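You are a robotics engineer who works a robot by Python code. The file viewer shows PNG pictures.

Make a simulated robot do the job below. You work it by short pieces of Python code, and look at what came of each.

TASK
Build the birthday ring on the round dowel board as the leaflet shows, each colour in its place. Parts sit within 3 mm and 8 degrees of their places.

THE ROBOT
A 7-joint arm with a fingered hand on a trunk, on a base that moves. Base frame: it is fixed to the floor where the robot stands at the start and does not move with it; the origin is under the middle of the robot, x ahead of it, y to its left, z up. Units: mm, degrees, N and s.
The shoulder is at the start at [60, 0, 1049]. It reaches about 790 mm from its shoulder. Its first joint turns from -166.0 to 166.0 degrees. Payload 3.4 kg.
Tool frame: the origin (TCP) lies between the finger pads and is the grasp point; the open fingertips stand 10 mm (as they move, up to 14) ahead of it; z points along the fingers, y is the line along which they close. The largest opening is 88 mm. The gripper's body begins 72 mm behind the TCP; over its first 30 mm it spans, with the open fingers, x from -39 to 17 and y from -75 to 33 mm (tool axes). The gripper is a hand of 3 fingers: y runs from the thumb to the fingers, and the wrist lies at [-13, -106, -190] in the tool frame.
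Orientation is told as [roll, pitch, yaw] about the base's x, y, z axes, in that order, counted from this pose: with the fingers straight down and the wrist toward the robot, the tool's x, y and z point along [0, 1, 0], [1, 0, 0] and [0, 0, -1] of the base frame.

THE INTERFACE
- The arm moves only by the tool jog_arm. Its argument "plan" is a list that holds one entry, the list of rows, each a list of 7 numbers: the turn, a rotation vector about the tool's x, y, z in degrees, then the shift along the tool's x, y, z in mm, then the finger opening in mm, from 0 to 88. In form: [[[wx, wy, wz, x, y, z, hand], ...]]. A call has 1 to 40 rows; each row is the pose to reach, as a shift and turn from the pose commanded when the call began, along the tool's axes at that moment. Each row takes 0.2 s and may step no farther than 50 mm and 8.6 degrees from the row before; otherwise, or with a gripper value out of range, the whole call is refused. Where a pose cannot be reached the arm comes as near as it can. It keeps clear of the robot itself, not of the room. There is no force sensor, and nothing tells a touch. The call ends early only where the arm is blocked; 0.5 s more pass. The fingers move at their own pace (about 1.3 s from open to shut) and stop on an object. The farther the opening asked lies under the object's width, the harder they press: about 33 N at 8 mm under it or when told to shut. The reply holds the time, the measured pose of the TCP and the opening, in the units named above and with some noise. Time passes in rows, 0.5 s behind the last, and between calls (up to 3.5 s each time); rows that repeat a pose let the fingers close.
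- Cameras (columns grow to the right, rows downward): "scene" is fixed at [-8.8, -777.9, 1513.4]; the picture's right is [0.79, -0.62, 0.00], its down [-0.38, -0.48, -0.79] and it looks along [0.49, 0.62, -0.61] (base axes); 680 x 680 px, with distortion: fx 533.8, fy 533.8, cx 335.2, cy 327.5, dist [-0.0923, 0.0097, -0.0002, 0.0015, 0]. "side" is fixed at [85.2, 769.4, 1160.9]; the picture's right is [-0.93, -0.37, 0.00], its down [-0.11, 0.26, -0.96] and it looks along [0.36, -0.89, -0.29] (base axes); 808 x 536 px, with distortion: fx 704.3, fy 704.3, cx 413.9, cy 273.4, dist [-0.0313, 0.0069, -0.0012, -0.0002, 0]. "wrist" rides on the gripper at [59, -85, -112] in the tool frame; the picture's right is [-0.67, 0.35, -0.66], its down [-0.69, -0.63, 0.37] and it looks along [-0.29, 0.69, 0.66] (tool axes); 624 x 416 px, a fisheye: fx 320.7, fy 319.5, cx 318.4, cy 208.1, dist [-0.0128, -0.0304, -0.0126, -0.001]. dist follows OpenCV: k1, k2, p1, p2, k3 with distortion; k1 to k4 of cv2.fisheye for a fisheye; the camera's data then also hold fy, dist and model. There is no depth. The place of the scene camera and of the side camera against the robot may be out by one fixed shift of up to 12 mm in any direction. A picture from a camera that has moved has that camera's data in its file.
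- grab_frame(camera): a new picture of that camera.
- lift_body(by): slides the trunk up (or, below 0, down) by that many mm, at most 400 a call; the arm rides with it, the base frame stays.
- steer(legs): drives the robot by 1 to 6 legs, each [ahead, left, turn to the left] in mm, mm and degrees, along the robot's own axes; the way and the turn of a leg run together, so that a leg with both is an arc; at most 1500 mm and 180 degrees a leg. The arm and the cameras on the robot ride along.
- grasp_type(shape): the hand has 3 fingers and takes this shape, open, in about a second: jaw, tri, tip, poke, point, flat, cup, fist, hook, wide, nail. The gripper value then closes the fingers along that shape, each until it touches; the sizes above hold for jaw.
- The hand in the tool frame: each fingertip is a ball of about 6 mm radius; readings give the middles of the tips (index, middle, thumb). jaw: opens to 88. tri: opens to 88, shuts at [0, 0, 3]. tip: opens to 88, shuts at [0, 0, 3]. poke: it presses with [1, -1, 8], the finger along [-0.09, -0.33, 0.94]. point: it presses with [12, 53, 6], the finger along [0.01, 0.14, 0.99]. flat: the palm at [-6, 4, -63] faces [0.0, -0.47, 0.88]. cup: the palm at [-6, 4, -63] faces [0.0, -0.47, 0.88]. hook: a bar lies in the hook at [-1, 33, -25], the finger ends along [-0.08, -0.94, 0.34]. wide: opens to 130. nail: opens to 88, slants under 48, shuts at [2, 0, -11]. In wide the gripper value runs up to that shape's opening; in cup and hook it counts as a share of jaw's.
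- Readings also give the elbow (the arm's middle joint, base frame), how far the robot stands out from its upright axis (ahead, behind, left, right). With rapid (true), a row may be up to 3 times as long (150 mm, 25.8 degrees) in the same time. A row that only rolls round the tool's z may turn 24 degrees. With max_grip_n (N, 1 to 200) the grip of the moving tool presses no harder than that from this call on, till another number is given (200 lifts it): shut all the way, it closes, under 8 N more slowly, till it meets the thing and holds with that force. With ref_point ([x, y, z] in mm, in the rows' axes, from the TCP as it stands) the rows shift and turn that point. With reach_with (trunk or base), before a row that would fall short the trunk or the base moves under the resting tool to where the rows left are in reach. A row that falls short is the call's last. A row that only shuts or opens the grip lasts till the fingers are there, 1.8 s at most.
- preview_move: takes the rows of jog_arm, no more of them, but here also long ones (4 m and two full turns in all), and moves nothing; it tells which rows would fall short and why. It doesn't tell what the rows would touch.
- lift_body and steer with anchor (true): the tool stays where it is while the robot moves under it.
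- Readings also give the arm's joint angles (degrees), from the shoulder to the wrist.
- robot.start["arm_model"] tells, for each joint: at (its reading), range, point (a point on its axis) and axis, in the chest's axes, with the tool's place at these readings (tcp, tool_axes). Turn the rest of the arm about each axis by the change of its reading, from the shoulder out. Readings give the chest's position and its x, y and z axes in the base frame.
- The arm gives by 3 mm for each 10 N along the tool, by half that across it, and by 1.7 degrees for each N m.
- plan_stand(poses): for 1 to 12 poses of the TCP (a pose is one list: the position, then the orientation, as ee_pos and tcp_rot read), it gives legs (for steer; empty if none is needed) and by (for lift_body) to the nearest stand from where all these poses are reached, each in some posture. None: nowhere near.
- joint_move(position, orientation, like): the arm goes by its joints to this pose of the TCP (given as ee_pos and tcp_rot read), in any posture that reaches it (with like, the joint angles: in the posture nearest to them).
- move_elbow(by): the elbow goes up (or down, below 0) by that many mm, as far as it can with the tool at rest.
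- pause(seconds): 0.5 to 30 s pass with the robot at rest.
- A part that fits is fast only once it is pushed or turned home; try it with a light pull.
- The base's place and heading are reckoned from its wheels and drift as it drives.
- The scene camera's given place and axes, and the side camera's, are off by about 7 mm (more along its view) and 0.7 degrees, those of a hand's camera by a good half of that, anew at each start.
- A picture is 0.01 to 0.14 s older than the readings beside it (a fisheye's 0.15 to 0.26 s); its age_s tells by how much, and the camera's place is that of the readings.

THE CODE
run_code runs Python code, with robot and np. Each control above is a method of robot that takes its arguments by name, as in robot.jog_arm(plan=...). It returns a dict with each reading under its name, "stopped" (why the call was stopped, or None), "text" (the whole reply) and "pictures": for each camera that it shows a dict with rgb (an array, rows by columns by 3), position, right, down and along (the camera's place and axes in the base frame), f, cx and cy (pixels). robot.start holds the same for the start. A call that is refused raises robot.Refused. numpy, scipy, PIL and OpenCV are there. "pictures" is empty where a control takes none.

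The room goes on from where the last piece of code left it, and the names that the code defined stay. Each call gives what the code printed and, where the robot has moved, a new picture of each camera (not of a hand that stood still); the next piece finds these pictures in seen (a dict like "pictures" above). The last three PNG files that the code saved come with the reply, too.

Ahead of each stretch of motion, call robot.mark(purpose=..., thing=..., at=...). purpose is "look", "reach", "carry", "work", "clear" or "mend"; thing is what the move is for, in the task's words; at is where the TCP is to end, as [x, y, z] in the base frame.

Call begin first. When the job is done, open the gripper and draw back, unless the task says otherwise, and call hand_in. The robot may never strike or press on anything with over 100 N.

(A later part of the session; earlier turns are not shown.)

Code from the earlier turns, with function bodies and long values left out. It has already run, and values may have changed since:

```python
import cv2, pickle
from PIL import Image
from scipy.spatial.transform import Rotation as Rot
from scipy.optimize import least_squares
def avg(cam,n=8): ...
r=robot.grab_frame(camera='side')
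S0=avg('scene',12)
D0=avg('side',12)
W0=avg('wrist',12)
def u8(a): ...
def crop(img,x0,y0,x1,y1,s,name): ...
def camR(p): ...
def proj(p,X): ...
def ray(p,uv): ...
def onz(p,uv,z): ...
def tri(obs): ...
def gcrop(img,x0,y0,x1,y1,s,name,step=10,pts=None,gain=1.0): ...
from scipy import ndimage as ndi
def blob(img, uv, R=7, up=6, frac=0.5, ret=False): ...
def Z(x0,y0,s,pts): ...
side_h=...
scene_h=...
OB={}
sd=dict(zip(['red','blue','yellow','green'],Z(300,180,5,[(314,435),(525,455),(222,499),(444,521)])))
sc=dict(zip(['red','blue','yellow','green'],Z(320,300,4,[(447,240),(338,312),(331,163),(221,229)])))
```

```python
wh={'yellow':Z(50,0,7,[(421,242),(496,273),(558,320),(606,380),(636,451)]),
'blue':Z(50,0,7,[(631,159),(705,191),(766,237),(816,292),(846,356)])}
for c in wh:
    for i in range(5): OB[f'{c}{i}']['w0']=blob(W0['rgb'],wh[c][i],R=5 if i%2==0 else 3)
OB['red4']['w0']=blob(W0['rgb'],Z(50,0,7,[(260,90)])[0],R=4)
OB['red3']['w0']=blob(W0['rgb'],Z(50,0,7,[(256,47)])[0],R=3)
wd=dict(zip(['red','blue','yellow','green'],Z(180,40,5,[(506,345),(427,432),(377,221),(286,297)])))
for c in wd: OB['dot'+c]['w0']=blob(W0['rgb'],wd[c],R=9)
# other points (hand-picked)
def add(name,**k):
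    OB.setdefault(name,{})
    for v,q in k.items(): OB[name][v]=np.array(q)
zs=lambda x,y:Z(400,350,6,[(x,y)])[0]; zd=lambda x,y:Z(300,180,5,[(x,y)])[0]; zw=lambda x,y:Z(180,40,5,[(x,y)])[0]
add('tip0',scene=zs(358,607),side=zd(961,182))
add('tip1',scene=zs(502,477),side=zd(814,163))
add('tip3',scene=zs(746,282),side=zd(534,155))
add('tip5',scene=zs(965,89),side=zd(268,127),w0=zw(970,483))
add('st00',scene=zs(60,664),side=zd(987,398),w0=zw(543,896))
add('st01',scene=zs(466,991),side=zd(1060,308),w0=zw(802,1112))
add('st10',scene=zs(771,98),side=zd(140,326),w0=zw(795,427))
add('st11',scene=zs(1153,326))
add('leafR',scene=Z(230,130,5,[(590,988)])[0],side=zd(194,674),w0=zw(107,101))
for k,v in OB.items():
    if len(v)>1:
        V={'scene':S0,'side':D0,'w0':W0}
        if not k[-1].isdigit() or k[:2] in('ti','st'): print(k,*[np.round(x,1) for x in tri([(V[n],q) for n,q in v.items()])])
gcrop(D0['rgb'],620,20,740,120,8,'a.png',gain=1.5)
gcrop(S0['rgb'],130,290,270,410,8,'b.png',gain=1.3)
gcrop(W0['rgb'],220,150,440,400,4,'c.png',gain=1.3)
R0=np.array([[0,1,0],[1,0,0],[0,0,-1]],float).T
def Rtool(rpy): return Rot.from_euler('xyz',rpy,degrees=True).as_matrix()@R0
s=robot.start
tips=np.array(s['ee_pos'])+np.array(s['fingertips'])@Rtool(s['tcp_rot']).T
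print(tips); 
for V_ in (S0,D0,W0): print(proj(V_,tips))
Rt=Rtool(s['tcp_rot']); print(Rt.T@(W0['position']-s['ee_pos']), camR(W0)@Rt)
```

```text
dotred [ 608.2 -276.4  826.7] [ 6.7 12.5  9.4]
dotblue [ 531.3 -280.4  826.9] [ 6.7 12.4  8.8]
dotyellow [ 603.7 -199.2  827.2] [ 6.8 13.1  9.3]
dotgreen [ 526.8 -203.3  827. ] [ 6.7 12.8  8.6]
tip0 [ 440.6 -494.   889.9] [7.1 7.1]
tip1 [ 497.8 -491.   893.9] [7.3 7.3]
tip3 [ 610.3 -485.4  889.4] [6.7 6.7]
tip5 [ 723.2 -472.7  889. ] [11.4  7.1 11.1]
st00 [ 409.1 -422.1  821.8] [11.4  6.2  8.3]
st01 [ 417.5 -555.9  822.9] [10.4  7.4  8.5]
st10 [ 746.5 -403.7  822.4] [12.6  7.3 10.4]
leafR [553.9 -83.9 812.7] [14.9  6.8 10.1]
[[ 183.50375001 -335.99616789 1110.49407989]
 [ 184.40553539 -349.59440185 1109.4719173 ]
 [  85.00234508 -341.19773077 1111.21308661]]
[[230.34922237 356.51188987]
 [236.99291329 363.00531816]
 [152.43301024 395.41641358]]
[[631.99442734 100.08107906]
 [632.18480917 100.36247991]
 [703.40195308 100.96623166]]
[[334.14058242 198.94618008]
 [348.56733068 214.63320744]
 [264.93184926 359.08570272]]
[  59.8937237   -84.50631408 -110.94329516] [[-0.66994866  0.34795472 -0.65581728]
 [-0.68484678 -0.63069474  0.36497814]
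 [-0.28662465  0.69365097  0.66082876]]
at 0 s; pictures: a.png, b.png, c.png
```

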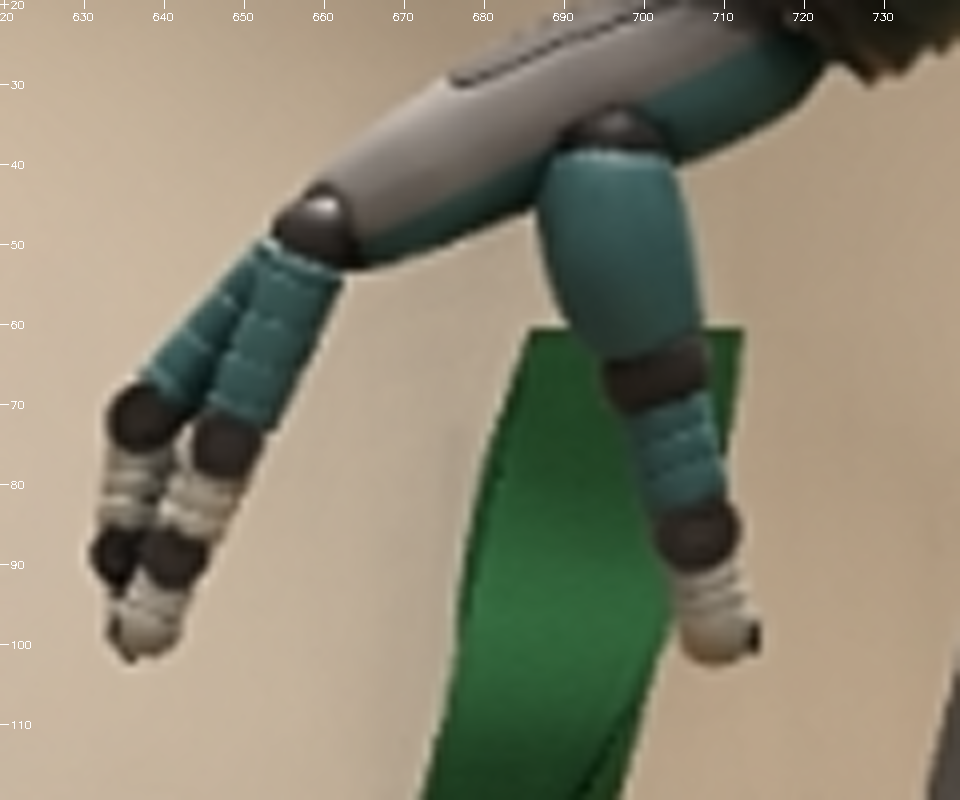

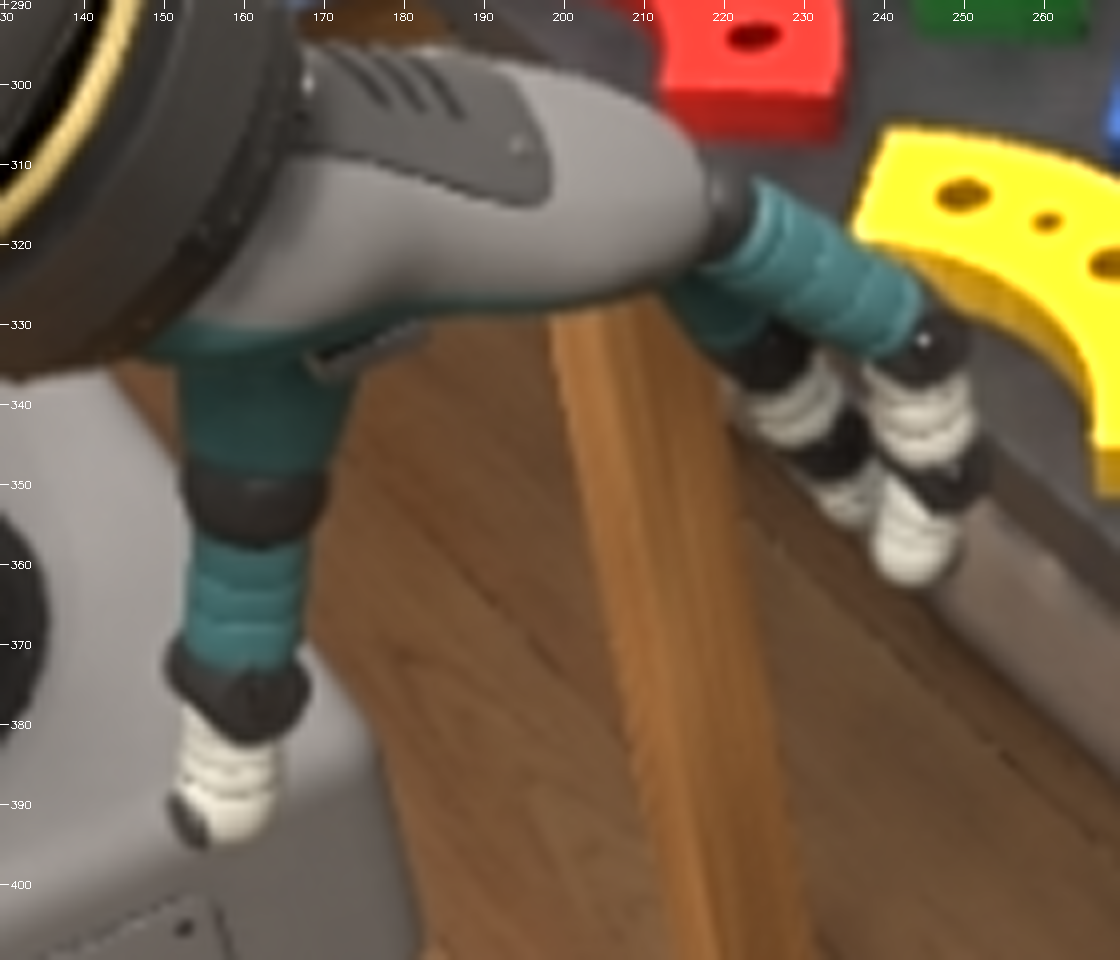

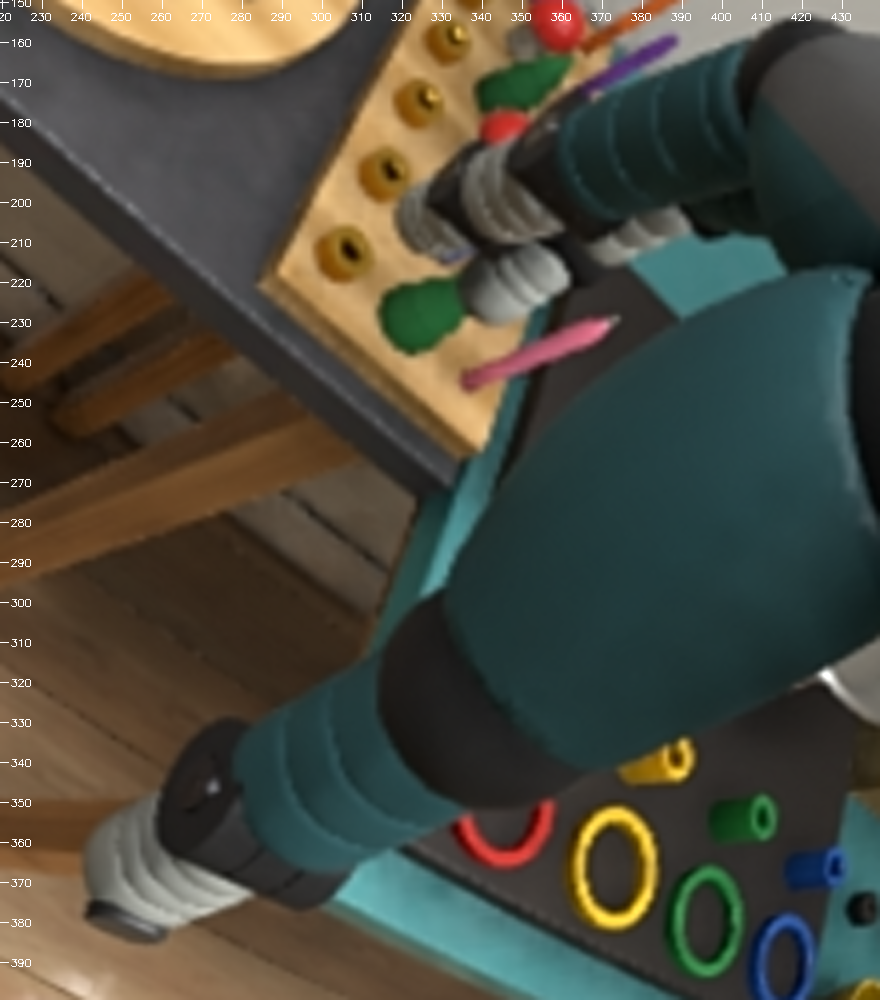

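```python
def adj(p,x):
    q=dict(p); R=camR(p)@Rot.from_rotvec(x[3:6],degrees=True).as_matrix().T
    q['position']=p['position']+x[:3]; q['right'],q['down'],q['along']=R; return q
def adjc(p,x):  # correction in the camera's own axes
    q=dict(p); R=camR(p); q['position']=p['position']+R.T@x[:3]
    R=Rot.from_rotvec(x[3:6],degrees=True).as_matrix().T@R; q['right'],q['down'],q['along']=R; return q
tipobs=[('scene',0,(236.3,350.4)),('scene',1,(243.6,357.3)),('scene',2,(157.8,389.5)),('side',2,(709,98.3)),('side',0,(638,97.5)),('w0',0,(330,203)),('w0',1,(346,219.5)),('w0',2,(256,367))]
names=[k for k,v in OB.items() if len(v)>1]
X0=np.array([tri([(V[n],q) for n,q in OB[k].items()])[0] for k in names])
def cams(x): return {'scene':adj(S0,x[0:6]),'side':adj(D0,x[6:12]),'w0':adjc(W0,x[12:18])}
arcn=[i for i,k in enumerate(names) if k[:-1] in side_h]; dotn=[i for i,k in enumerate(names) if k[:3]=='dot']
def res(x):
    C=cams(x); sh=x[18:21]; X=x[21:].reshape(-1,3); r=[]
    for n in C:
        idx=[i for i,k in enumerate(names) if n in OB[k]]
        w=np.array([0.15 if (i in arcn or i in dotn) else 0.6 for i in idx])
        r.append(((proj(C[n],X[idx])-np.array([OB[names[i]][n] for i in idx]))/w[:,None]).ravel())
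    for n,i,uv in tipobs: r.append((proj(C[n],tips[i])[0]-uv)/(1.0 if n!='w0' else 3))
    r+= [(x[0:3]-sh)/5,x[3:6]/.45,(x[6:9]-sh)/5,x[9:12]/.45,x[12:15]/2.5,x[15:18]/.3,sh/6]
    r+= [(X[arcn,2]-X[arcn,2].mean())/.1,(X[dotn,2]-X[dotn,2].mean())/.1]
    return np.concatenate(r)
sol=least_squares(res,np.r_[np.zeros(21),X0.ravel()]); x=sol.x
np.set_printoptions(suppress=True,precision=2,linewidth=160)
print(sol.cost,len(sol.fun)-len(x)); print(x[:21]); 
cov=np.linalg.inv(sol.jac.T@sol.jac); print(np.sqrt(np.diag(cov))[:24])
XP=dict(zip(names,x[21:].reshape(-1,3))); C=cams(x); xb=x.copy()
for k in XP: print(k,XP[k])
for n,i,uv in tipobs: print(n,i,proj(C[n],tips[i])[0]-uv)
```

```text
12.941813077620372 114
[-1.94  8.67 -7.59 -0.43  0.02  0.48  2.61  8.88  2.43  0.31 -0.06  0.25  2.11 -2.57  1.36 -0.01  0.24 -0.14  0.25  6.51 -1.91]
[1.9  1.92 2.36 0.08 0.1  0.17 3.4  4.69 1.94 0.08 0.08 0.18 0.83 0.98 1.21 0.15 0.12 0.12 3.27 3.35 3.28 2.43 2.88 1.45]
green0 [476.33 280.2  819.17]
green1 [488.48 255.53 819.13]
green2 [493.49 228.86 819.18]
green3 [491.64 201.53 819.16]
green4 [482.74 175.76 819.16]
red0 [394.37 279.75 819.16]
red1 [406.35 255.31 819.17]
red2 [411.44 228.55 819.17]
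red3 [409.64 201.2  819.16]
red4 [400.63 175.48 819.16]
blue0 [489.06  71.35 819.15]
blue1 [501.03  46.9  819.14]
blue2 [506.18  20.12 819.16]
blue3 [504.27  -7.21 819.15]
blue4 [495.23 -33.09 819.17]
yellow0 [409.39  72.98 819.16]
yellow1 [421.35  48.42 819.19]
yellow2 [426.5   21.65 819.16]
yellow3 [424.56  -5.53 819.18]
yellow4 [415.67 -31.33 819.16]
dotred [ 612.19 -271.48  821.21]
dotblue [ 535.1  -276.18  821.22]
dotyellow [ 607.6  -194.07  821.25]
dotgreen [ 530.4  -198.81  821.19]
tip0 [ 443.83 -484.18  881.18]
tip1 [ 501.31 -480.35  885.08]
tip3 [ 614.04 -473.61  880.5 ]
tip5 [ 727.3  -466.83  884.66]
st00 [ 412.81 -419.35  816.61]
st01 [ 421.53 -553.08  818.28]
st10 [ 751.1  -397.92  817.44]
leafR [557.36 -78.7  806.31]
scene 0 [0.47 0.15]
scene 1 [-0.09 -0.13]
scene 2 [-0.07 -0.27]
side 2 [ 0.26 -0.13]
side 0 [ 0.03 -0.06]
w0 0 [-0.79  0.33]
w0 1 [-2.19 -0.46]
w0 2 [ 1.96 -1.51]
at 0 s; pictures: none, as the robot has not moved
```

```python
Sc,Dc,Wc=C['scene'],C['side'],C['w0']
def T2(a,b): 
    X,e=tri([(Sc,a),(Dc,b)]); return X,e
zb=lambda x,y:Z(200,300,5,[(x,y)])[0]; zc=lambda x,y:Z(180,245,7,[(x,y)])[0]
print('yellow corners', onz(Dc,[zb(877,374),zb(1073,333),zb(1207,165),zb(1121,103)],819.2), onz(Sc,[zc(424,427),zc(395,516),zc(609,706),zc(781,712)],819.2))
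def height_on(p,uv,xy):
    d=ray(p,uv)[0]; t=((np.array(xy)-p['position'][:2])@d[:2])/(d[:2]@d[:2]); return (p['position']+t*d)[2]
for a,b in [((452,851),(461,935)),((718,785),(720,867)),((72,757),(79,838))]:
    X=onz(Dc,zb(*a),819.2)[0]; print(X,height_on(Dc,zb(*b),X[:2]))
print('holders')
hs=[zs(198,622),zs(336,515),zs(463,412),zs(578,314),zs(685,225),zs(793,141)]
hd=[zd(928,340),zd(780,328),zd(634,318),zd(493,305),zd(359,295),zd(226,283)]
for a,b in zip(hs,hd): print(T2(a,b))
print('candle base')
cs=[zs(465,876),zs(599,754),zs(722,636),zs(837,527),zs(944,426),zs(1043,329)]
print(onz(Sc,cs,817.3))
print('candle tip')
for a,b in zip([zs(532,650),zs(671,529),zs(799,413),zs(917,304),zs(1026,208),zs(1127,113)],[zd(987,88),zd(845,83),zd(707,76),zd(571,68),zd(439,62),zd(311,56)]): print(T2(a,b))
print('mush top', T2(zs(607,457),zd(672,240)),T2(zs(835,262),zd(402,218)))
print('leaflet', [T2(Z(230,130,5,[a])[0],Z(0,120,3,[b])[0]) for a,b in [((876,326),(711,40)),((52,615),(458,1025))]])
print('table edge',onz(Dc,[zb(640,995),zb(1245,205),zd(1085,365)],801.2),onz(Sc,[zs(430,1068),zs(1192,325),zs(680,10)],801.2))
gcrop(S0['rgb'],325,305,485,425,7,'a.png')
gcrop(D0['rgb'],420,185,510,265,13,'b.png',gain=1.3)
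gcrop(D0['rgb'],330,185,420,265,13,'c.png',gain=1.3)
```

```text
yellow corners [[408.02 112.5  819.2 ]
 [374.86  74.89 819.2 ]
 [382.19 -37.   819.2 ]
 [420.15 -71.73 819.2 ]] [[408.14 113.07 819.2 ]
 [377.84  77.61 819.2 ]
 [382.22 -39.18 819.2 ]
 [419.97 -71.24 819.2 ]]
[393.56 319.04 819.2 ] 801.9934874812656
[360.23 282.12 819.2 ] 802.0766294630396
[475.26 318.71 819.2 ] 802.0950055431811
holders
(array([ 442.28, -438.71,  831.15]), [0.5, 0.5])
(array([ 499.02, -435.93,  830.94]), [0.4, 0.4])
(array([ 556.28, -432.08,  830.38]), [0.5, 0.5])
(array([ 612.54, -427.72,  831.11]), [0.2, 0.2])
(array([ 667.85, -423.89,  831.05]), [0.4, 0.4])
(array([ 724.95, -421.68,  831.34]), [0.5, 0.5])
candle base
[[ 447.42 -530.51  817.3 ]
 [ 503.79 -527.51  817.3 ]
 [ 560.98 -523.44  817.3 ]
 [ 618.04 -519.83  817.3 ]
 [ 674.84 -516.47  817.3 ]
 [ 732.38 -512.43  817.3 ]]
candle tip
(array([ 447.2 , -530.45,  908.43]), [0.4, 0.4])
(array([ 503.77, -527.03,  907.12]), [0.4, 0.4])
(array([ 560.22, -523.36,  906.88]), [0.2, 0.2])
(array([ 617.  , -519.48,  907.01]), [0.2, 0.2])
(array([ 673.56, -516.26,  906.11]), [0.4, 0.4])
(array([ 730.06, -512.47,  906.02]), [0.2, 0.2])
mush top (array([ 557.91, -477.47,  850.67]), [0.3, 0.3]) (array([ 670.57, -471.09,  851.24]), [0.0, 0.0])
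leaflet [(array([ 706.06,  -68.98, 1064.82]), [0.2, 0.2]), (array([533.08, 337.69, 805.79]), [0.4, 0.4])]
table edge [[ 355.48  321.54  801.2 ]
 [ 378.07  -56.03  801.2 ]
 [ 405.01 -532.75  801.2 ]] [[ 408.91 -556.66  801.2 ]
 [ 788.57 -534.98  801.2 ]
 [ 782.52 -341.42  801.2 ]]
at 0 s; pictures: a.png, b.png, c.png
```

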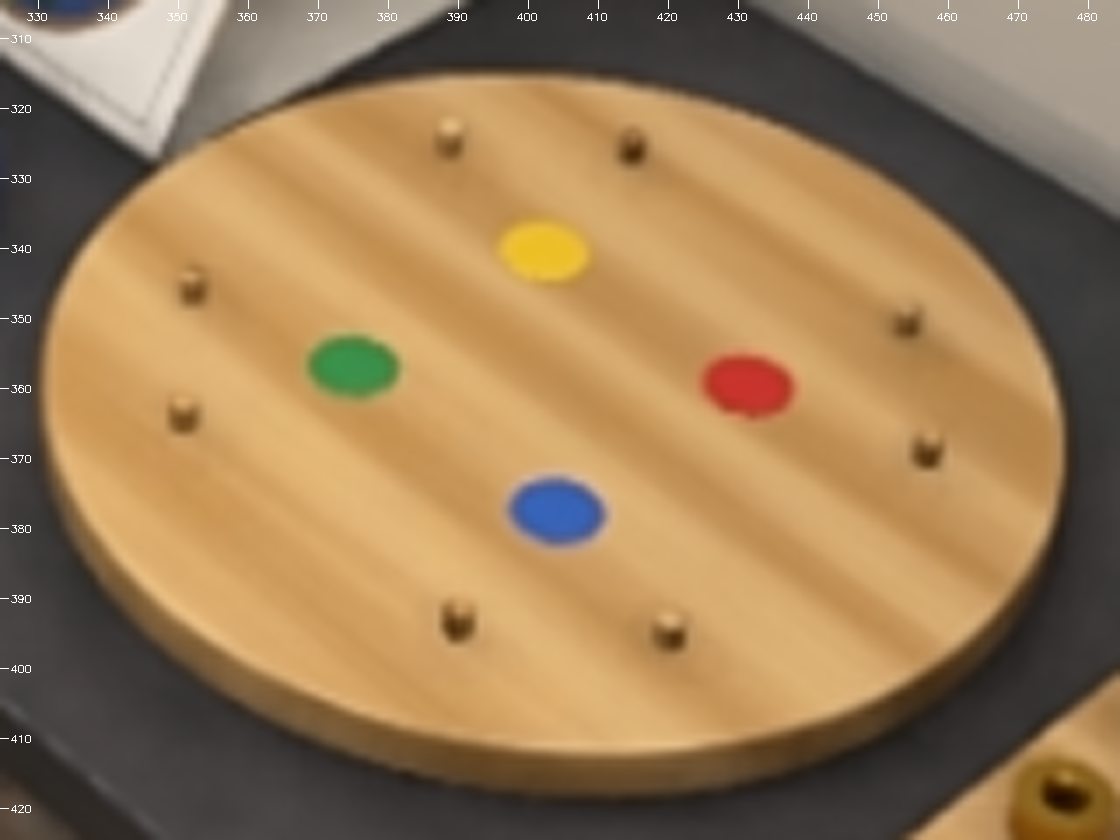

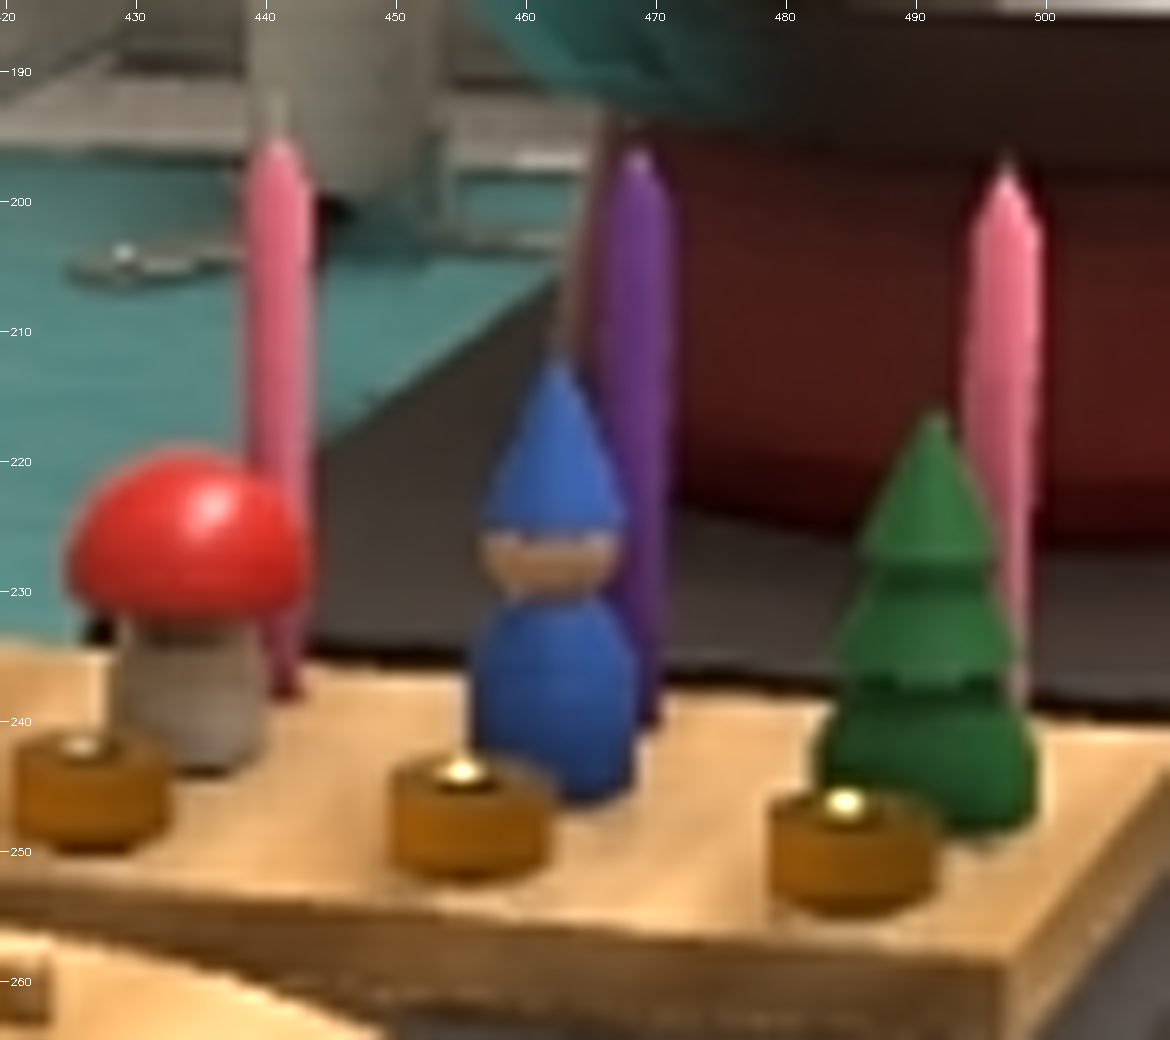

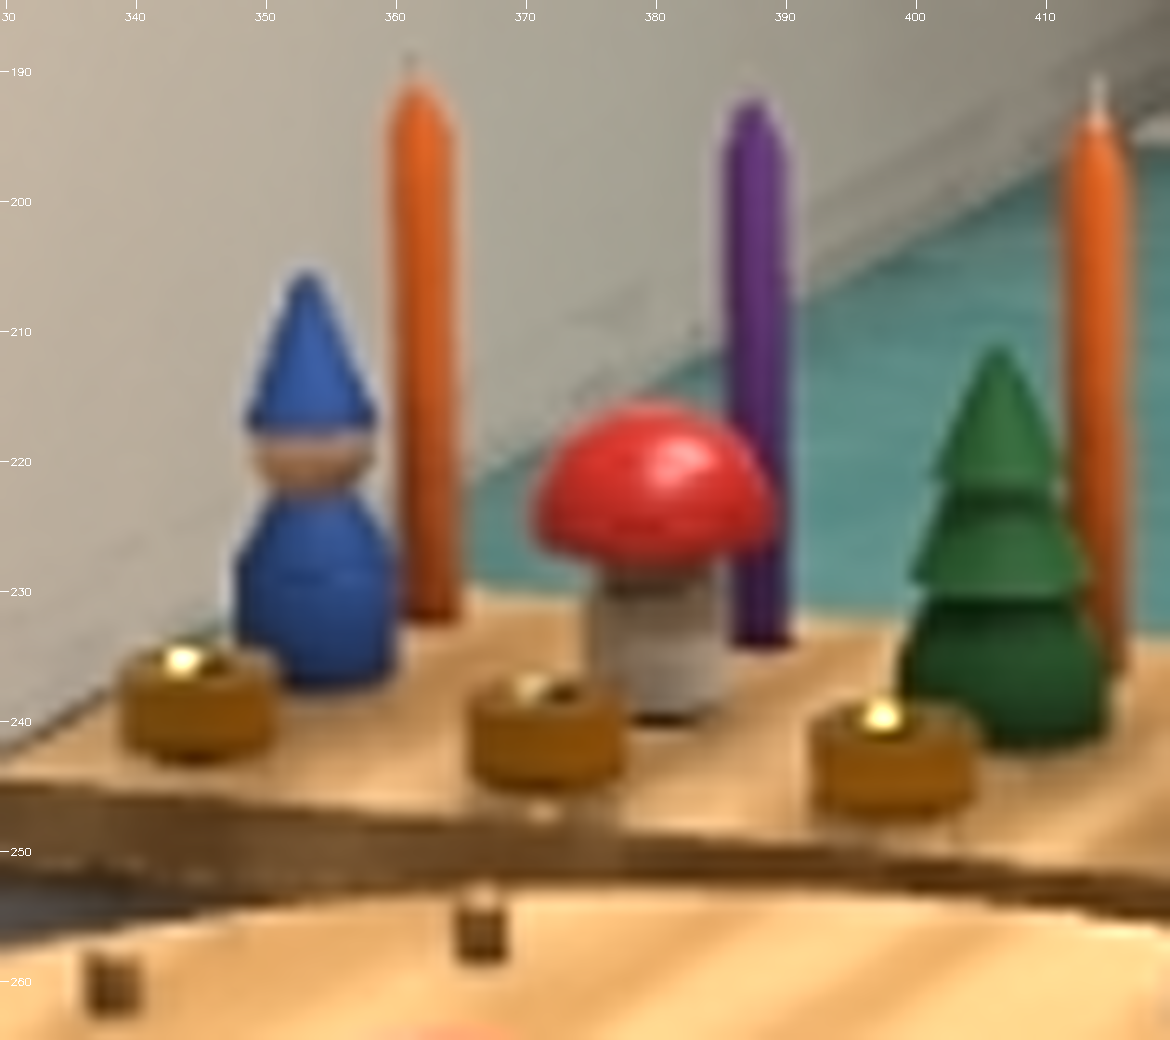

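```python
AM=robot.start['arm_model']
q0=np.array(AM['at']); PT=np.array(AM['point']); AX=np.array(AM['axis']); AX/=np.linalg.norm(AX,axis=1)[:,None]; RG=np.array(AM['range'])
def fk(q,full=False):
    R=np.eye(3); t=np.zeros(3); pts=[]
    for i in range(7):
        pts.append(R@PT[i]+t)
        Ri=Rot.from_rotvec(AX[i]*np.radians(q[i]-q0[i])).as_matrix()
        t=t+R@(PT[i]-Ri@PT[i]); R=R@Ri
    p=R@np.array(AM['tcp'])+t; Rr=R@np.array(AM['tool_axes']).T
    return (p,Rr,np.array(pts)) if full else (p,Rr)
def ik(p,R,qs,chest,wmid=0.02):
    mid=RG.mean(1); half=(RG[:,1]-RG[:,0])/2
    def f(q):
        a,b=fk(q); return np.r_[(a+chest-p),Rot.from_matrix(b@R.T).as_rotvec(degrees=True)*5,(q-qs)*0.02,((q-mid)/half)**3*wmid*50]
    s=least_squares(f,np.clip(qs,RG[:,0]+.1,RG[:,1]-.1),bounds=(RG[:,0],RG[:,1]),max_nfev=40)
    return s.x,np.linalg.norm(s.fun[:6])
BC=np.mean([XP['dot'+c] for c in sd],0); print(BC)
ANG={'yellow':48.5,'red':-41.5,'blue':-131.5,'green':138.5}
def ring(a,r=105,z=0): return np.array([BC[0]+r*np.cos(np.radians(a)),BC[1]+r*np.sin(np.radians(a)),z])
def path_ik(way,chest,qs):
    out=[]; p,y=way[0]
    for p1,y1 in way[1:]:
        n=int(max(np.linalg.norm(np.array(p1)-p)/80,abs(y1-y)/20,1))
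        emax=0
        for k in range(1,n+1):
            qs,e=ik(np.array(p)+(np.array(p1)-p)*k/n,Rtool([0,0,y+(y1-y)*k/n]),qs,chest); emax=max(e,emax)
        out.append((np.round(p1),y1,np.round(qs),round(emax,1),np.round(fk(qs,True)[2][3]+chest))); p,y=np.array(p1),y1
    return out
for base in [(80,-230,1047),(80,-230,1110)]:
    ch=np.array(base,float)
    way=[(np.array([137.6,-340.8,63.6])+ch,0),((400,-250,950),0)]
    for c in ['yellow','red','blue','green']:
        way+=[(XP[c+'2']-[0,0,8],3.5),(ring(ANG[c],z=832),ANG[c])]
    way+=[((442,-438,825),0),((727,-467,835),0),((730,-512,890),-10),(ring(180,z=850),0)]
    print(base)
    for o in path_ik(way,ch,q0): print(*o)
print('teal',onz(Sc,[(375,632),(410,677),(600,403),(470,535)],790))
print('chest corners',T2((178,398),(572,385)), onz(Sc,[(178,398),(20,470),(150,345)],850), 'base',onz(Sc,[(262,590),(195,498),(130,670)],250))
poses=[[*(XP[c+'2']-[0,0,8]),0,0,3.5] for c in ANG]+[[*ring(ANG[c],z=832),0,0,ANG[c]] for c in ANG]+[[730,-512,890,0,0,-10],[727,-467,835,0,0,0],[442,-438,825,0,0,0],[*ring(180,z=850),0,0,0]]
print(robot.plan_stand(poses=[[float(v) for v in p] for p in poses])['text'])
```

```text
[ 571.32 -235.13  821.22]
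(80, -230, 1047)
[ 400 -250  950] 0 [-12. -28. -20. 147.  -8.  27.  -4.] 40.8 [  54. -261. 1293.]
[426.  22. 811.] 3.5 [ -14.   30.   39.  132. -102.   43.  134.] 44.4 [ 286. -171. 1258.]
[ 641. -156.  832.] 48.5 [  15.   43.   17.   94. -139.  -27.   92.] 0.0 [ 337. -273. 1216.]
[411. 229. 811.] 3.5 [-44.  56.  36.  84. -82.  60. 114.] 0.0 [ 294.  -54. 1168.]
[ 650. -305.  832.] -41.5 [ 10.  39.  10. 100. -72.  29.  99.] 0.0 [ 329. -258. 1229.]
[506.  20. 811.] 3.5 [-19.  33.  24. 119. -98.  32. 122.] 0.0 [ 297. -161. 1247.]
[ 502. -314.  832.] -131.5 [ -4.  38.  -4. 100. -26.  70. 147.] 0.0 [ 329. -220. 1230.]
[493. 229. 811.] 3.5 [-54.  57.  10.  71. -59.  46.  95.] 0.0 [ 275.  -34. 1160.]
[ 493. -166.  832.] 138.5 [ -23.   45.  -29.   94. -138.  -82.   18.] 0.0 [ 338. -166. 1209.]
[ 442 -438  825] 0 [ -2.  33. -52. 133. -79. -48.  51.] 0.0 [ 301. -253. 1254.]
[ 727 -467  835] 0 [  6.  73. -49.  53. -95. -49. 116.] 0.0 [ 392. -282. 1104.]
[ 730 -512  890] -10 [  10.   73.  -57.   43. -100.  -53.  134.] 0.0 [ 387. -304. 1105.]
[ 466. -235.  850.] 0 [-70.  23. -76. 147. -62. -23.  70.] 10.7 [ 210. -138. 1284.]
(80, -230, 1110)
[ 400 -250  950] 0 [-42. -14. -52. 147. -13.  12.  -2.] 59.2 [ 129. -277. 1368.]
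[426.  22. 811.] 3.5 [-94.  49. -41. 128.  26.  -7.  39.] 50.6 [ 148.  -14. 1260.]
[ 641. -156.  832.] 48.5 [-26.  59. -37.  92. -84. -50.  66.] 0.0 [ 362. -143. 1222.]
[411. 229. 811.] 3.5 [-90.  64. -29.  80. -19.  30.  91.] 0.0 [ 159.   17. 1198.]
[ 650. -305.  832.] -41.5 [-23.  54. -31.  97. -23.   9.  72.] 0.0 [ 357. -158. 1241.]
[506.  20. 811.] 3.5 [-79.  54. -40. 116. -16.  -5.  72.] 0.0 [ 205.  -13. 1244.]
[ 502. -314.  832.] -131.5 [-42.  67. -54.  97.  24.  63. 115.] 0.0 [ 343.  -84. 1193.]
[493. 229. 811.] 3.5 [-81.  72. -35.  66.  -3.  31.  72.] 0.0 [ 202.   20. 1164.]
[ 493. -166.  832.] 138.5 [ -29.   59.  -37.   92. -126.  -82.    9.] 0.0 [ 359. -135. 1222.]
[ 442 -438  825] 0 [  4.  48. -45. 129. -64. -54.  41.] 0.0 [ 348. -267. 1268.]
[ 727 -467  835] 0 [  8.  80. -47.  49. -91. -45. 113.] 0.0 [ 396. -291. 1131.]
[ 730 -512  890] -10 [ 11.  79. -54.  43. -96. -48. 130.] 0.0 [ 391. -307. 1140.]
[ 466. -235.  850.] 0 [-58.  43. -58. 147. -38. -40.  60.] 1.7 [ 267.  -82. 1287.]
teal [[ 203.6  -579.26  790.  ]
 [ 201.71 -646.61  790.  ]
 [ 805.75 -532.31  790.  ]
 [ 404.81 -560.42  790.  ]]
chest corners (array([196.87, -23.55, 778.38]), [8.9, 8.9]) [[168.12 -99.3  850.  ]
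 [-96.87 -95.   850.  ]
 [184.86  66.04 850.  ]] base [[ 215.36 -198.71  250.  ]
 [ 204.43  130.79  250.  ]
 [-113.33 -183.42  250.  ]]
legs: [[300.0, -225.0, 0.0], [0.0, 0.0, 30.0]]
by: -300.0
at 0 s; pictures: scene, wrist, side
```

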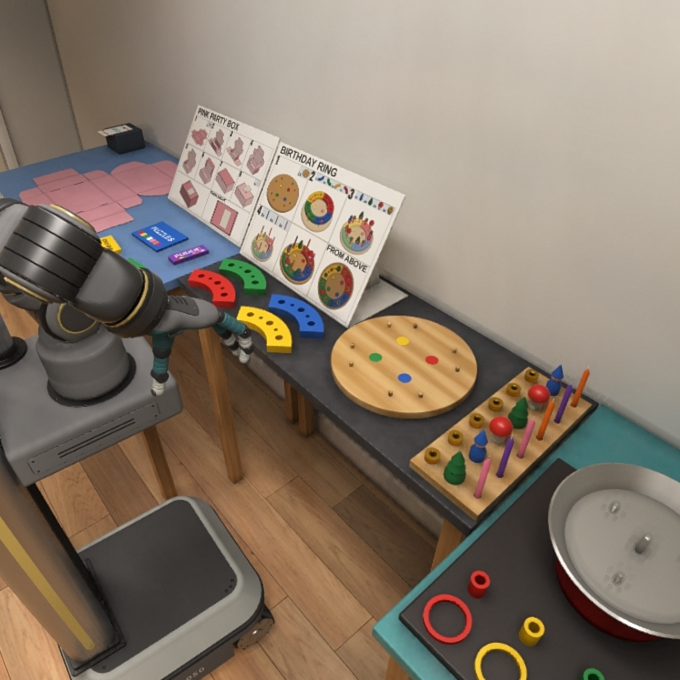

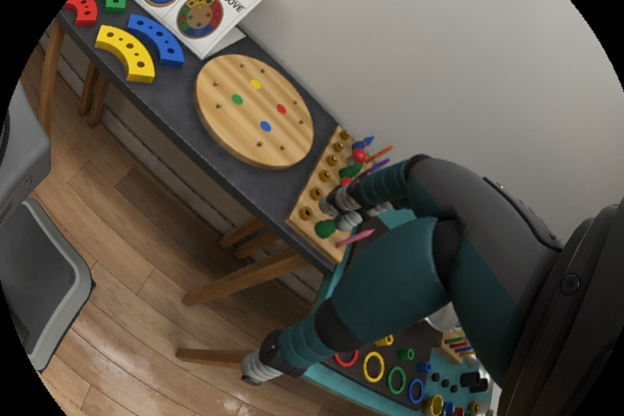

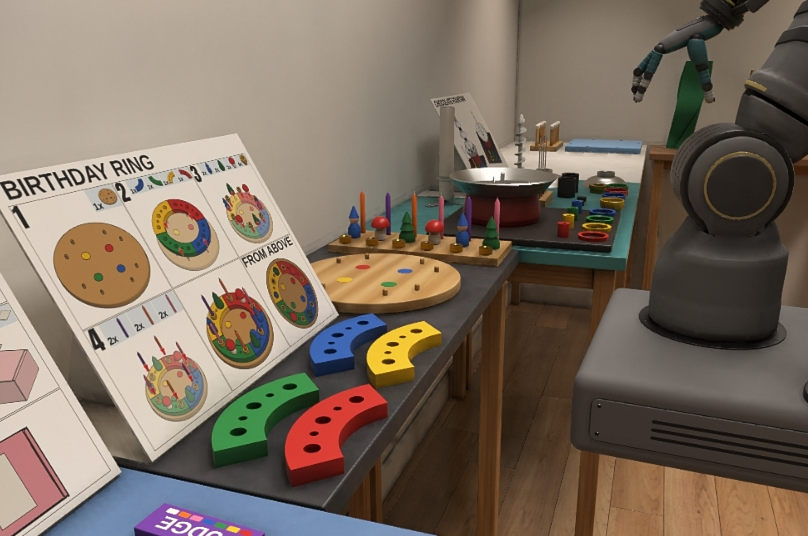

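```python
for j4 in [2,10,20,30,45,130,140,147]:
    q=q0.copy(); q[3]=j4; P_=fk(q,True)[2]; print(j4,np.linalg.norm(P_[5]-P_[1]))
def wrist(p,yaw): return np.array(p)+Rtool([0,0,yaw])@np.array([-13,-106,-190])
T={'green pick':(XP['green2']-[0,0,8],3.5),'yellow pick':(XP['yellow2']-[0,0,8],3.5),'far candle':((730,-512,890),3.5),'far candle-15':((730,-512,890),-15),'far candle up':((730,-512,990),-15),'far fig':((727,-467,830),3.5),'far fig up':((727,-467,930),3.5),'near holder':((442,-438,825),3.5),'near holder up':((442,-438,890),3.5),
'ring168':(ring(168.5,z=850),-30),'ring198':(ring(198.5,z=850),30),'ring168b':(ring(168.5,z=850),3),'ring198b':(ring(198.5,z=850),3),'ring198c':(ring(198.5,z=920),3),'ring138':(ring(138.5,z=850),3),'ring228':(ring(228.5,z=850),3)}
for b in [(60,-250,1047),(75,-245,1047),(60,-250,1107),(50,-270,1107),(50,-270,1047)]:
    print(b,{k:int(np.linalg.norm(wrist(*v)-np.array(b)-[61,0,0])) for k,v in T.items()})
```

```text
2 572.116218149938
10 574.8237620767595
20 574.2995148024554
30 569.4376805038896
45 554.1039672032974
130 306.83747165763157
140 263.9637888459363
147 232.9340779115347
(60, -250, 1047) {'green pick': 533, 'yellow pick': 325, 'far candle': 578, 'far candle-15': 561, 'far candle up': 576, 'far fig': 554, 'far fig up': 558, 'near holder': 301, 'near holder up': 301, 'ring168': 261, 'ring198': 278, 'ring168b': 242, 'ring198b': 248, 'ring198c': 256, 'ring138': 274, 'ring228': 287}
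(75, -245, 1047) {'green pick': 521, 'yellow pick': 312, 'far candle': 567, 'far candle-15': 550, 'far candle up': 565, 'far fig': 543, 'far fig up': 547, 'near holder': 294, 'near holder up': 294, 'ring168': 245, 'ring198': 265, 'ring168b': 227, 'ring198b': 234, 'ring198c': 242, 'ring138': 258, 'ring228': 274}
(60, -250, 1107) {'green pick': 542, 'yellow pick': 339, 'far candle': 577, 'far candle-15': 561, 'far candle up': 565, 'far fig': 560, 'far fig up': 554, 'near holder': 313, 'near holder up': 300, 'ring168': 269, 'ring198': 285, 'ring168b': 251, 'ring198b': 257, 'ring198c': 248, 'ring138': 282, 'ring228': 295}
(50, -270, 1107) {'green pick': 563, 'yellow pick': 360, 'far candle': 577, 'far candle-15': 561, 'far candle up': 565, 'far fig': 561, 'far fig up': 555, 'near holder': 307, 'near holder up': 294, 'ring168': 284, 'ring198': 290, 'ring168b': 263, 'ring198b': 264, 'ring198c': 256, 'ring138': 297, 'ring228': 299}
(50, -270, 1047) {'green pick': 555, 'yellow pick': 347, 'far candle': 577, 'far candle-15': 562, 'far candle up': 576, 'far fig': 555, 'far fig up': 559, 'near holder': 295, 'near holder up': 295, 'ring168': 276, 'ring198': 282, 'ring168b': 255, 'ring198b': 256, 'ring198c': 263, 'ring138': 289, 'ring228': 292}
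at 0 s; pictures: none, as the robot has not moved
```

```python
from scipy.spatial.transform import Slerp
LOG=[]; ST={'r':robot.start,'open':88.0}
def note(r,show=True):
    ST['r']=r; LOG.append(r)
    if show: print('t',r['t'],'pos',r['ee_pos'],'rot',r['tcp_rot'],'open',r['opening'],'q',r['joint angles'],'stop',r['stopped'])
    return r
def meas():
    r=ST['r']; return np.array(r['ee_pos'],float),Rtool(r['tcp_rot'])
def rows_for(p0,Ra,way,o0,v=42,w=7.5,ease=True,smooth=0):
    # way: list of (pos,R,opening); a flowing path through them, eased at both ends
    Ps=[p0]+[np.array(k[0],float) for k in way]; Rs=[Ra]+[k[1] for k in way]; Os=[o0]+[k[2] for k in way]
    vs=[k[3] if len(k)>3 else v for k in way]
    d=[max(np.linalg.norm(Ps[i+1]-Ps[i])/vs[i],np.degrees(Rot.from_matrix(Rs[i].T@Rs[i+1]).magnitude())/w,1e-3) for i in range(len(way))]
    s=np.r_[0,np.cumsum(d)]; L=s[-1]
    a=min(1.5,L/2) if ease else 0   # rows of ramp
    n=int(np.ceil(L+a-1e-6)); n=max(n,1); T=L+a
    def S(t):
        if a==0: return t
        if t<a: return t*t/(2*a)
        if t>T-a: return L-(T-t)**2/(2*a)
        return t-a/2
    sl=Slerp(s,Rot.from_matrix(np.array(Rs))); rows=[]
    for k in range(1,n+1):
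        u=min(max(S(T*k/n),0),L); p=np.array([np.interp(u,s,np.array(Ps)[:,j]) for j in range(3)]); R=sl(u).as_matrix()
        rows.append([*Rot.from_matrix(Ra.T@R).as_rotvec(degrees=True),*(Ra.T@(p-p0)),float(np.interp(u,s,Os))])
    return [[round(float(x),3) for x in r] for r in rows]
def jog(rows,**k):
    r=robot.jog_arm(plan=[rows],**k); ST['open']=rows[-1][6]; return note(r)
def prev(rows):
    t=robot.preview_move(plan=[rows])['text']; return t
def Y(a): return Rtool([0,0,a])
robot.mark(purpose='reach',thing='yellow arc',at=[426,22,815])
r=note(robot.steer(legs=[[40,-170,0]])); print(r['text'])
p,R=meas()
rows=rows_for(p,R,[((400,-420,1040),Y(0),80),((500,-250,960),Y(2),70)],88)
print(len(rows),prev(rows))
```

```text
t 1.7 pos [178.8, -510.9, 1111.8] rot [0.0, -0.1, 0.4] open 87.6 q [-9.6, -29.8, -81.9, 95.7, 6.1, 77.5, -74.8] stop None
t: 1.7
ee_pos: [178.8, -510.9, 1111.8]
tcp_rot: [0.0, -0.1, 0.4]
opening: 87.6
shape: jaw
fingertips: [[5.0, 48.9, 2.2], [-8.6, 49.8, 3.2], [-0.2, -49.6, 1.3]]
joint angles: [-9.6, -29.8, -81.9, 95.7, 6.1, 77.5, -74.8]
elbow: [-17.8, -224.1, 1273.2]
trunk travel left (down, up): [-522.0, 68.0]
robot x, y, heading: [39.5, -170.5, 0.7]
stands out: [260.0, 259.0, 271.0, 397.0]
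chest position: [38.9, -170.7, 1048.4]
chest axes: [[1.0, 0.0084, 0.0011], [-0.0084, 1.0, 0.0002], [-0.0011, -0.0002, 1.0]]
13 every row is in reach
fingertips at the last pose, as now bent (base frame): [[549.0, -242.0, 958.0], [550.0, -256.0, 957.0], [450.0, -251.0, 959.0]]
at 2 s; pictures: scene, wrist, side
```

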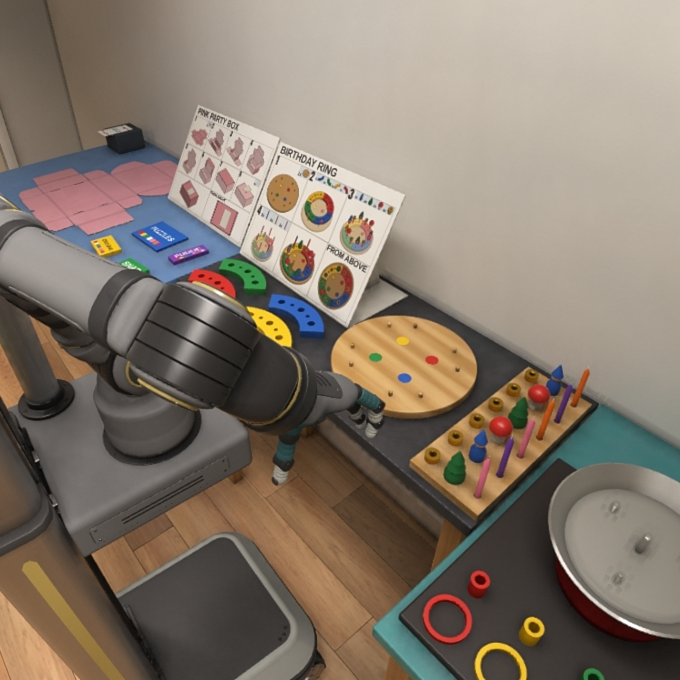

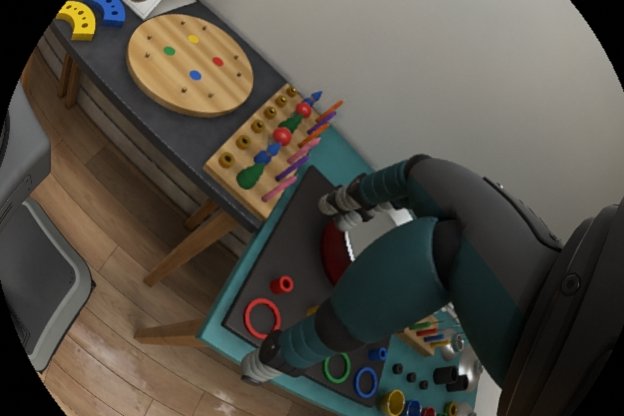

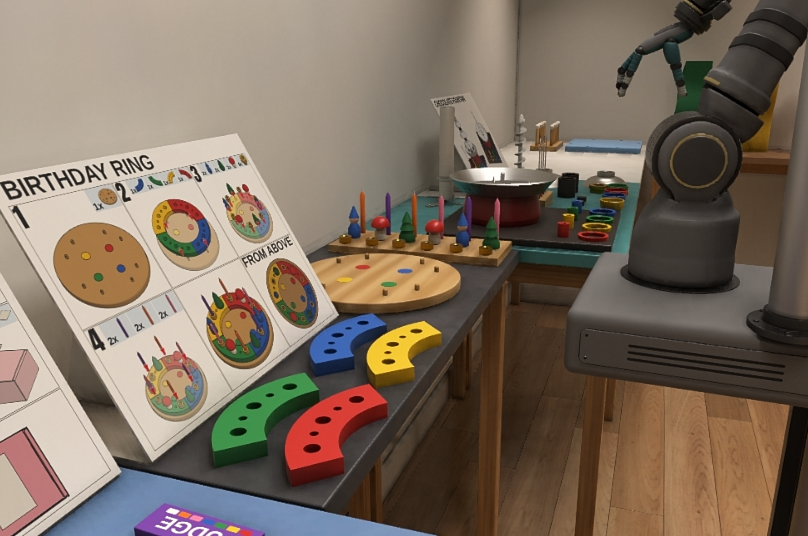

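```python
def avg(cam,n=6):
    ps=[robot.grab_frame(camera=cam)['pictures'][cam] for i in range(n)]
    p=dict(ps[-1]); p['rgb']=np.mean([q['rgb'].astype(np.float32) for q in ps],0)
    p['r']=ST['r']; return p
WV={'w0':W0}; W0['r']=robot.start
WV['w1']=avg('wrist')
p,R=meas()
rows=rows_for(p,R,[((400,-420,1040),Y(0),80),((500,-250,950),Y(2),66)],88)
r=jog(rows)
print(r['text']); print(r['pictures'].keys())
```

```text
t 5.7 pos [500.1, -250.2, 952.2] rot [-0.1, 0.2, 1.9] open 64.8 q [-36.2, 4.5, -56.0, 125.4, 44.2, 22.6, -57.0] stop None
t: 5.7
ee_pos: [500.1, -250.2, 952.2]
tcp_rot: [-0.1, 0.2, 1.9]
opening: 64.8
shape: jaw
fingertips: [[4.9, 39.1, 4.0], [-8.3, 39.2, 3.5], [-0.9, -38.8, 1.8]]
joint angles: [-36.2, 4.5, -56.0, 125.4, 44.2, 22.6, -57.0]
elbow: [151.0, -169.9, 1305.4]
joints allow a turn about the tool's z of: [0.0, -180.0]
trunk travel left (down, up): [-522.0, 68.0]
robot x, y, heading: [39.5, -170.3, 0.7]
stands out: [521.0, 259.0, 271.0, 272.0]
chest position: [39.2, -169.5, 1047.8]
chest axes: [[1.0, 0.0083, 0.0004], [-0.0083, 1.0, -0.0004], [-0.0004, 0.0004, 1.0]]
dict_keys([])
at 6 s; pictures: scene, wrist, side
```

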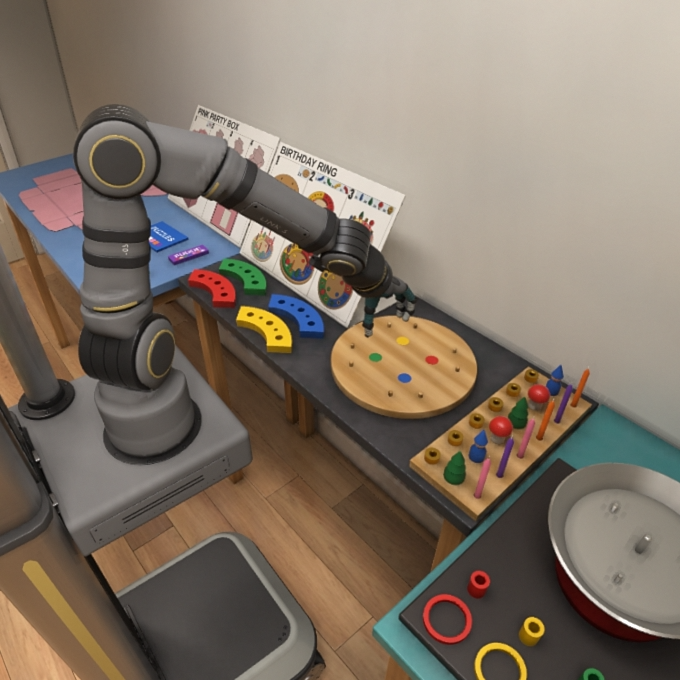

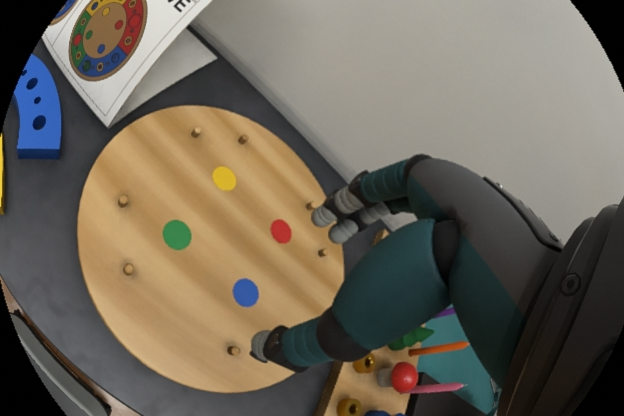

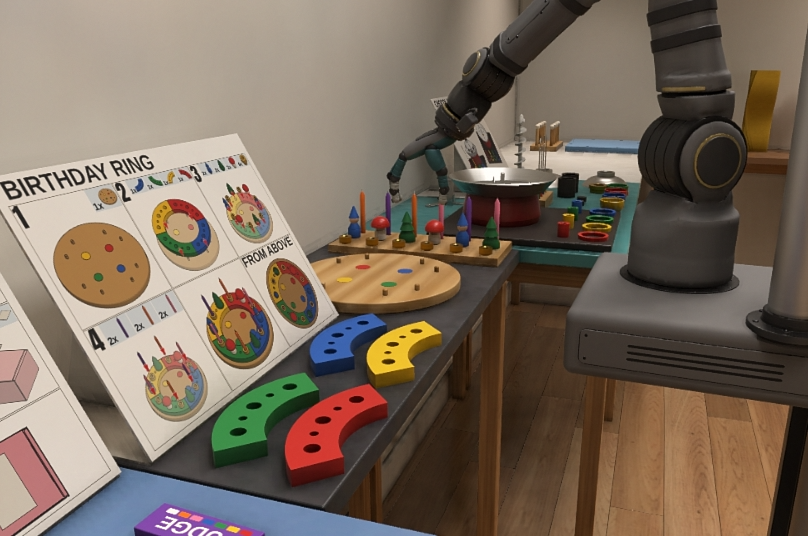

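```python
WV['w2']=avg('wrist'); S2=avg('scene'); D2=avg('side')
for k,w in WV.items():
    Rt=Rtool(w['r']['tcp_rot']); print(k,Rt.T@(w['position']-w['r']['ee_pos']), Rot.from_matrix(camR(w)@Rt).as_rotvec(degrees=True), w['age_s'])
w=adjc(WV['w2'],xb[12:18])
def circ(c,r,n=60):
    a=np.linspace(0,2*np.pi,n,endpoint=False); return np.array(c)+np.c_[r*np.cos(a),r*np.sin(a),0*a]
pts=[XP['dot'+c] for c in sd]+[XP['blue%d'%i] for i in range(5)]+[ring(ANG[c]+s,z=821.2) for c in ANG for s in(-15,15)]
gcrop(w['rgb'],0,40,360,400,3,'a.png',step=20,pts=proj(w,pts))
gcrop(w['rgb'],105,180,165,290,9,'b.png')
gcrop(w['rgb'],180,115,260,155,12,'c.png')
```

```text
w0 [  59.89  -84.51 -110.94] [  41.64  -46.78 -130.86] 0.246
w1 [  59.3   -85.49 -112.45] [  41.57  -46.9  -130.89] 0.248
w2 [  58.95  -85.08 -111.71] [  41.44  -46.79 -130.83] 0.258
at 6 s; pictures: a.png, b.png, c.png
```

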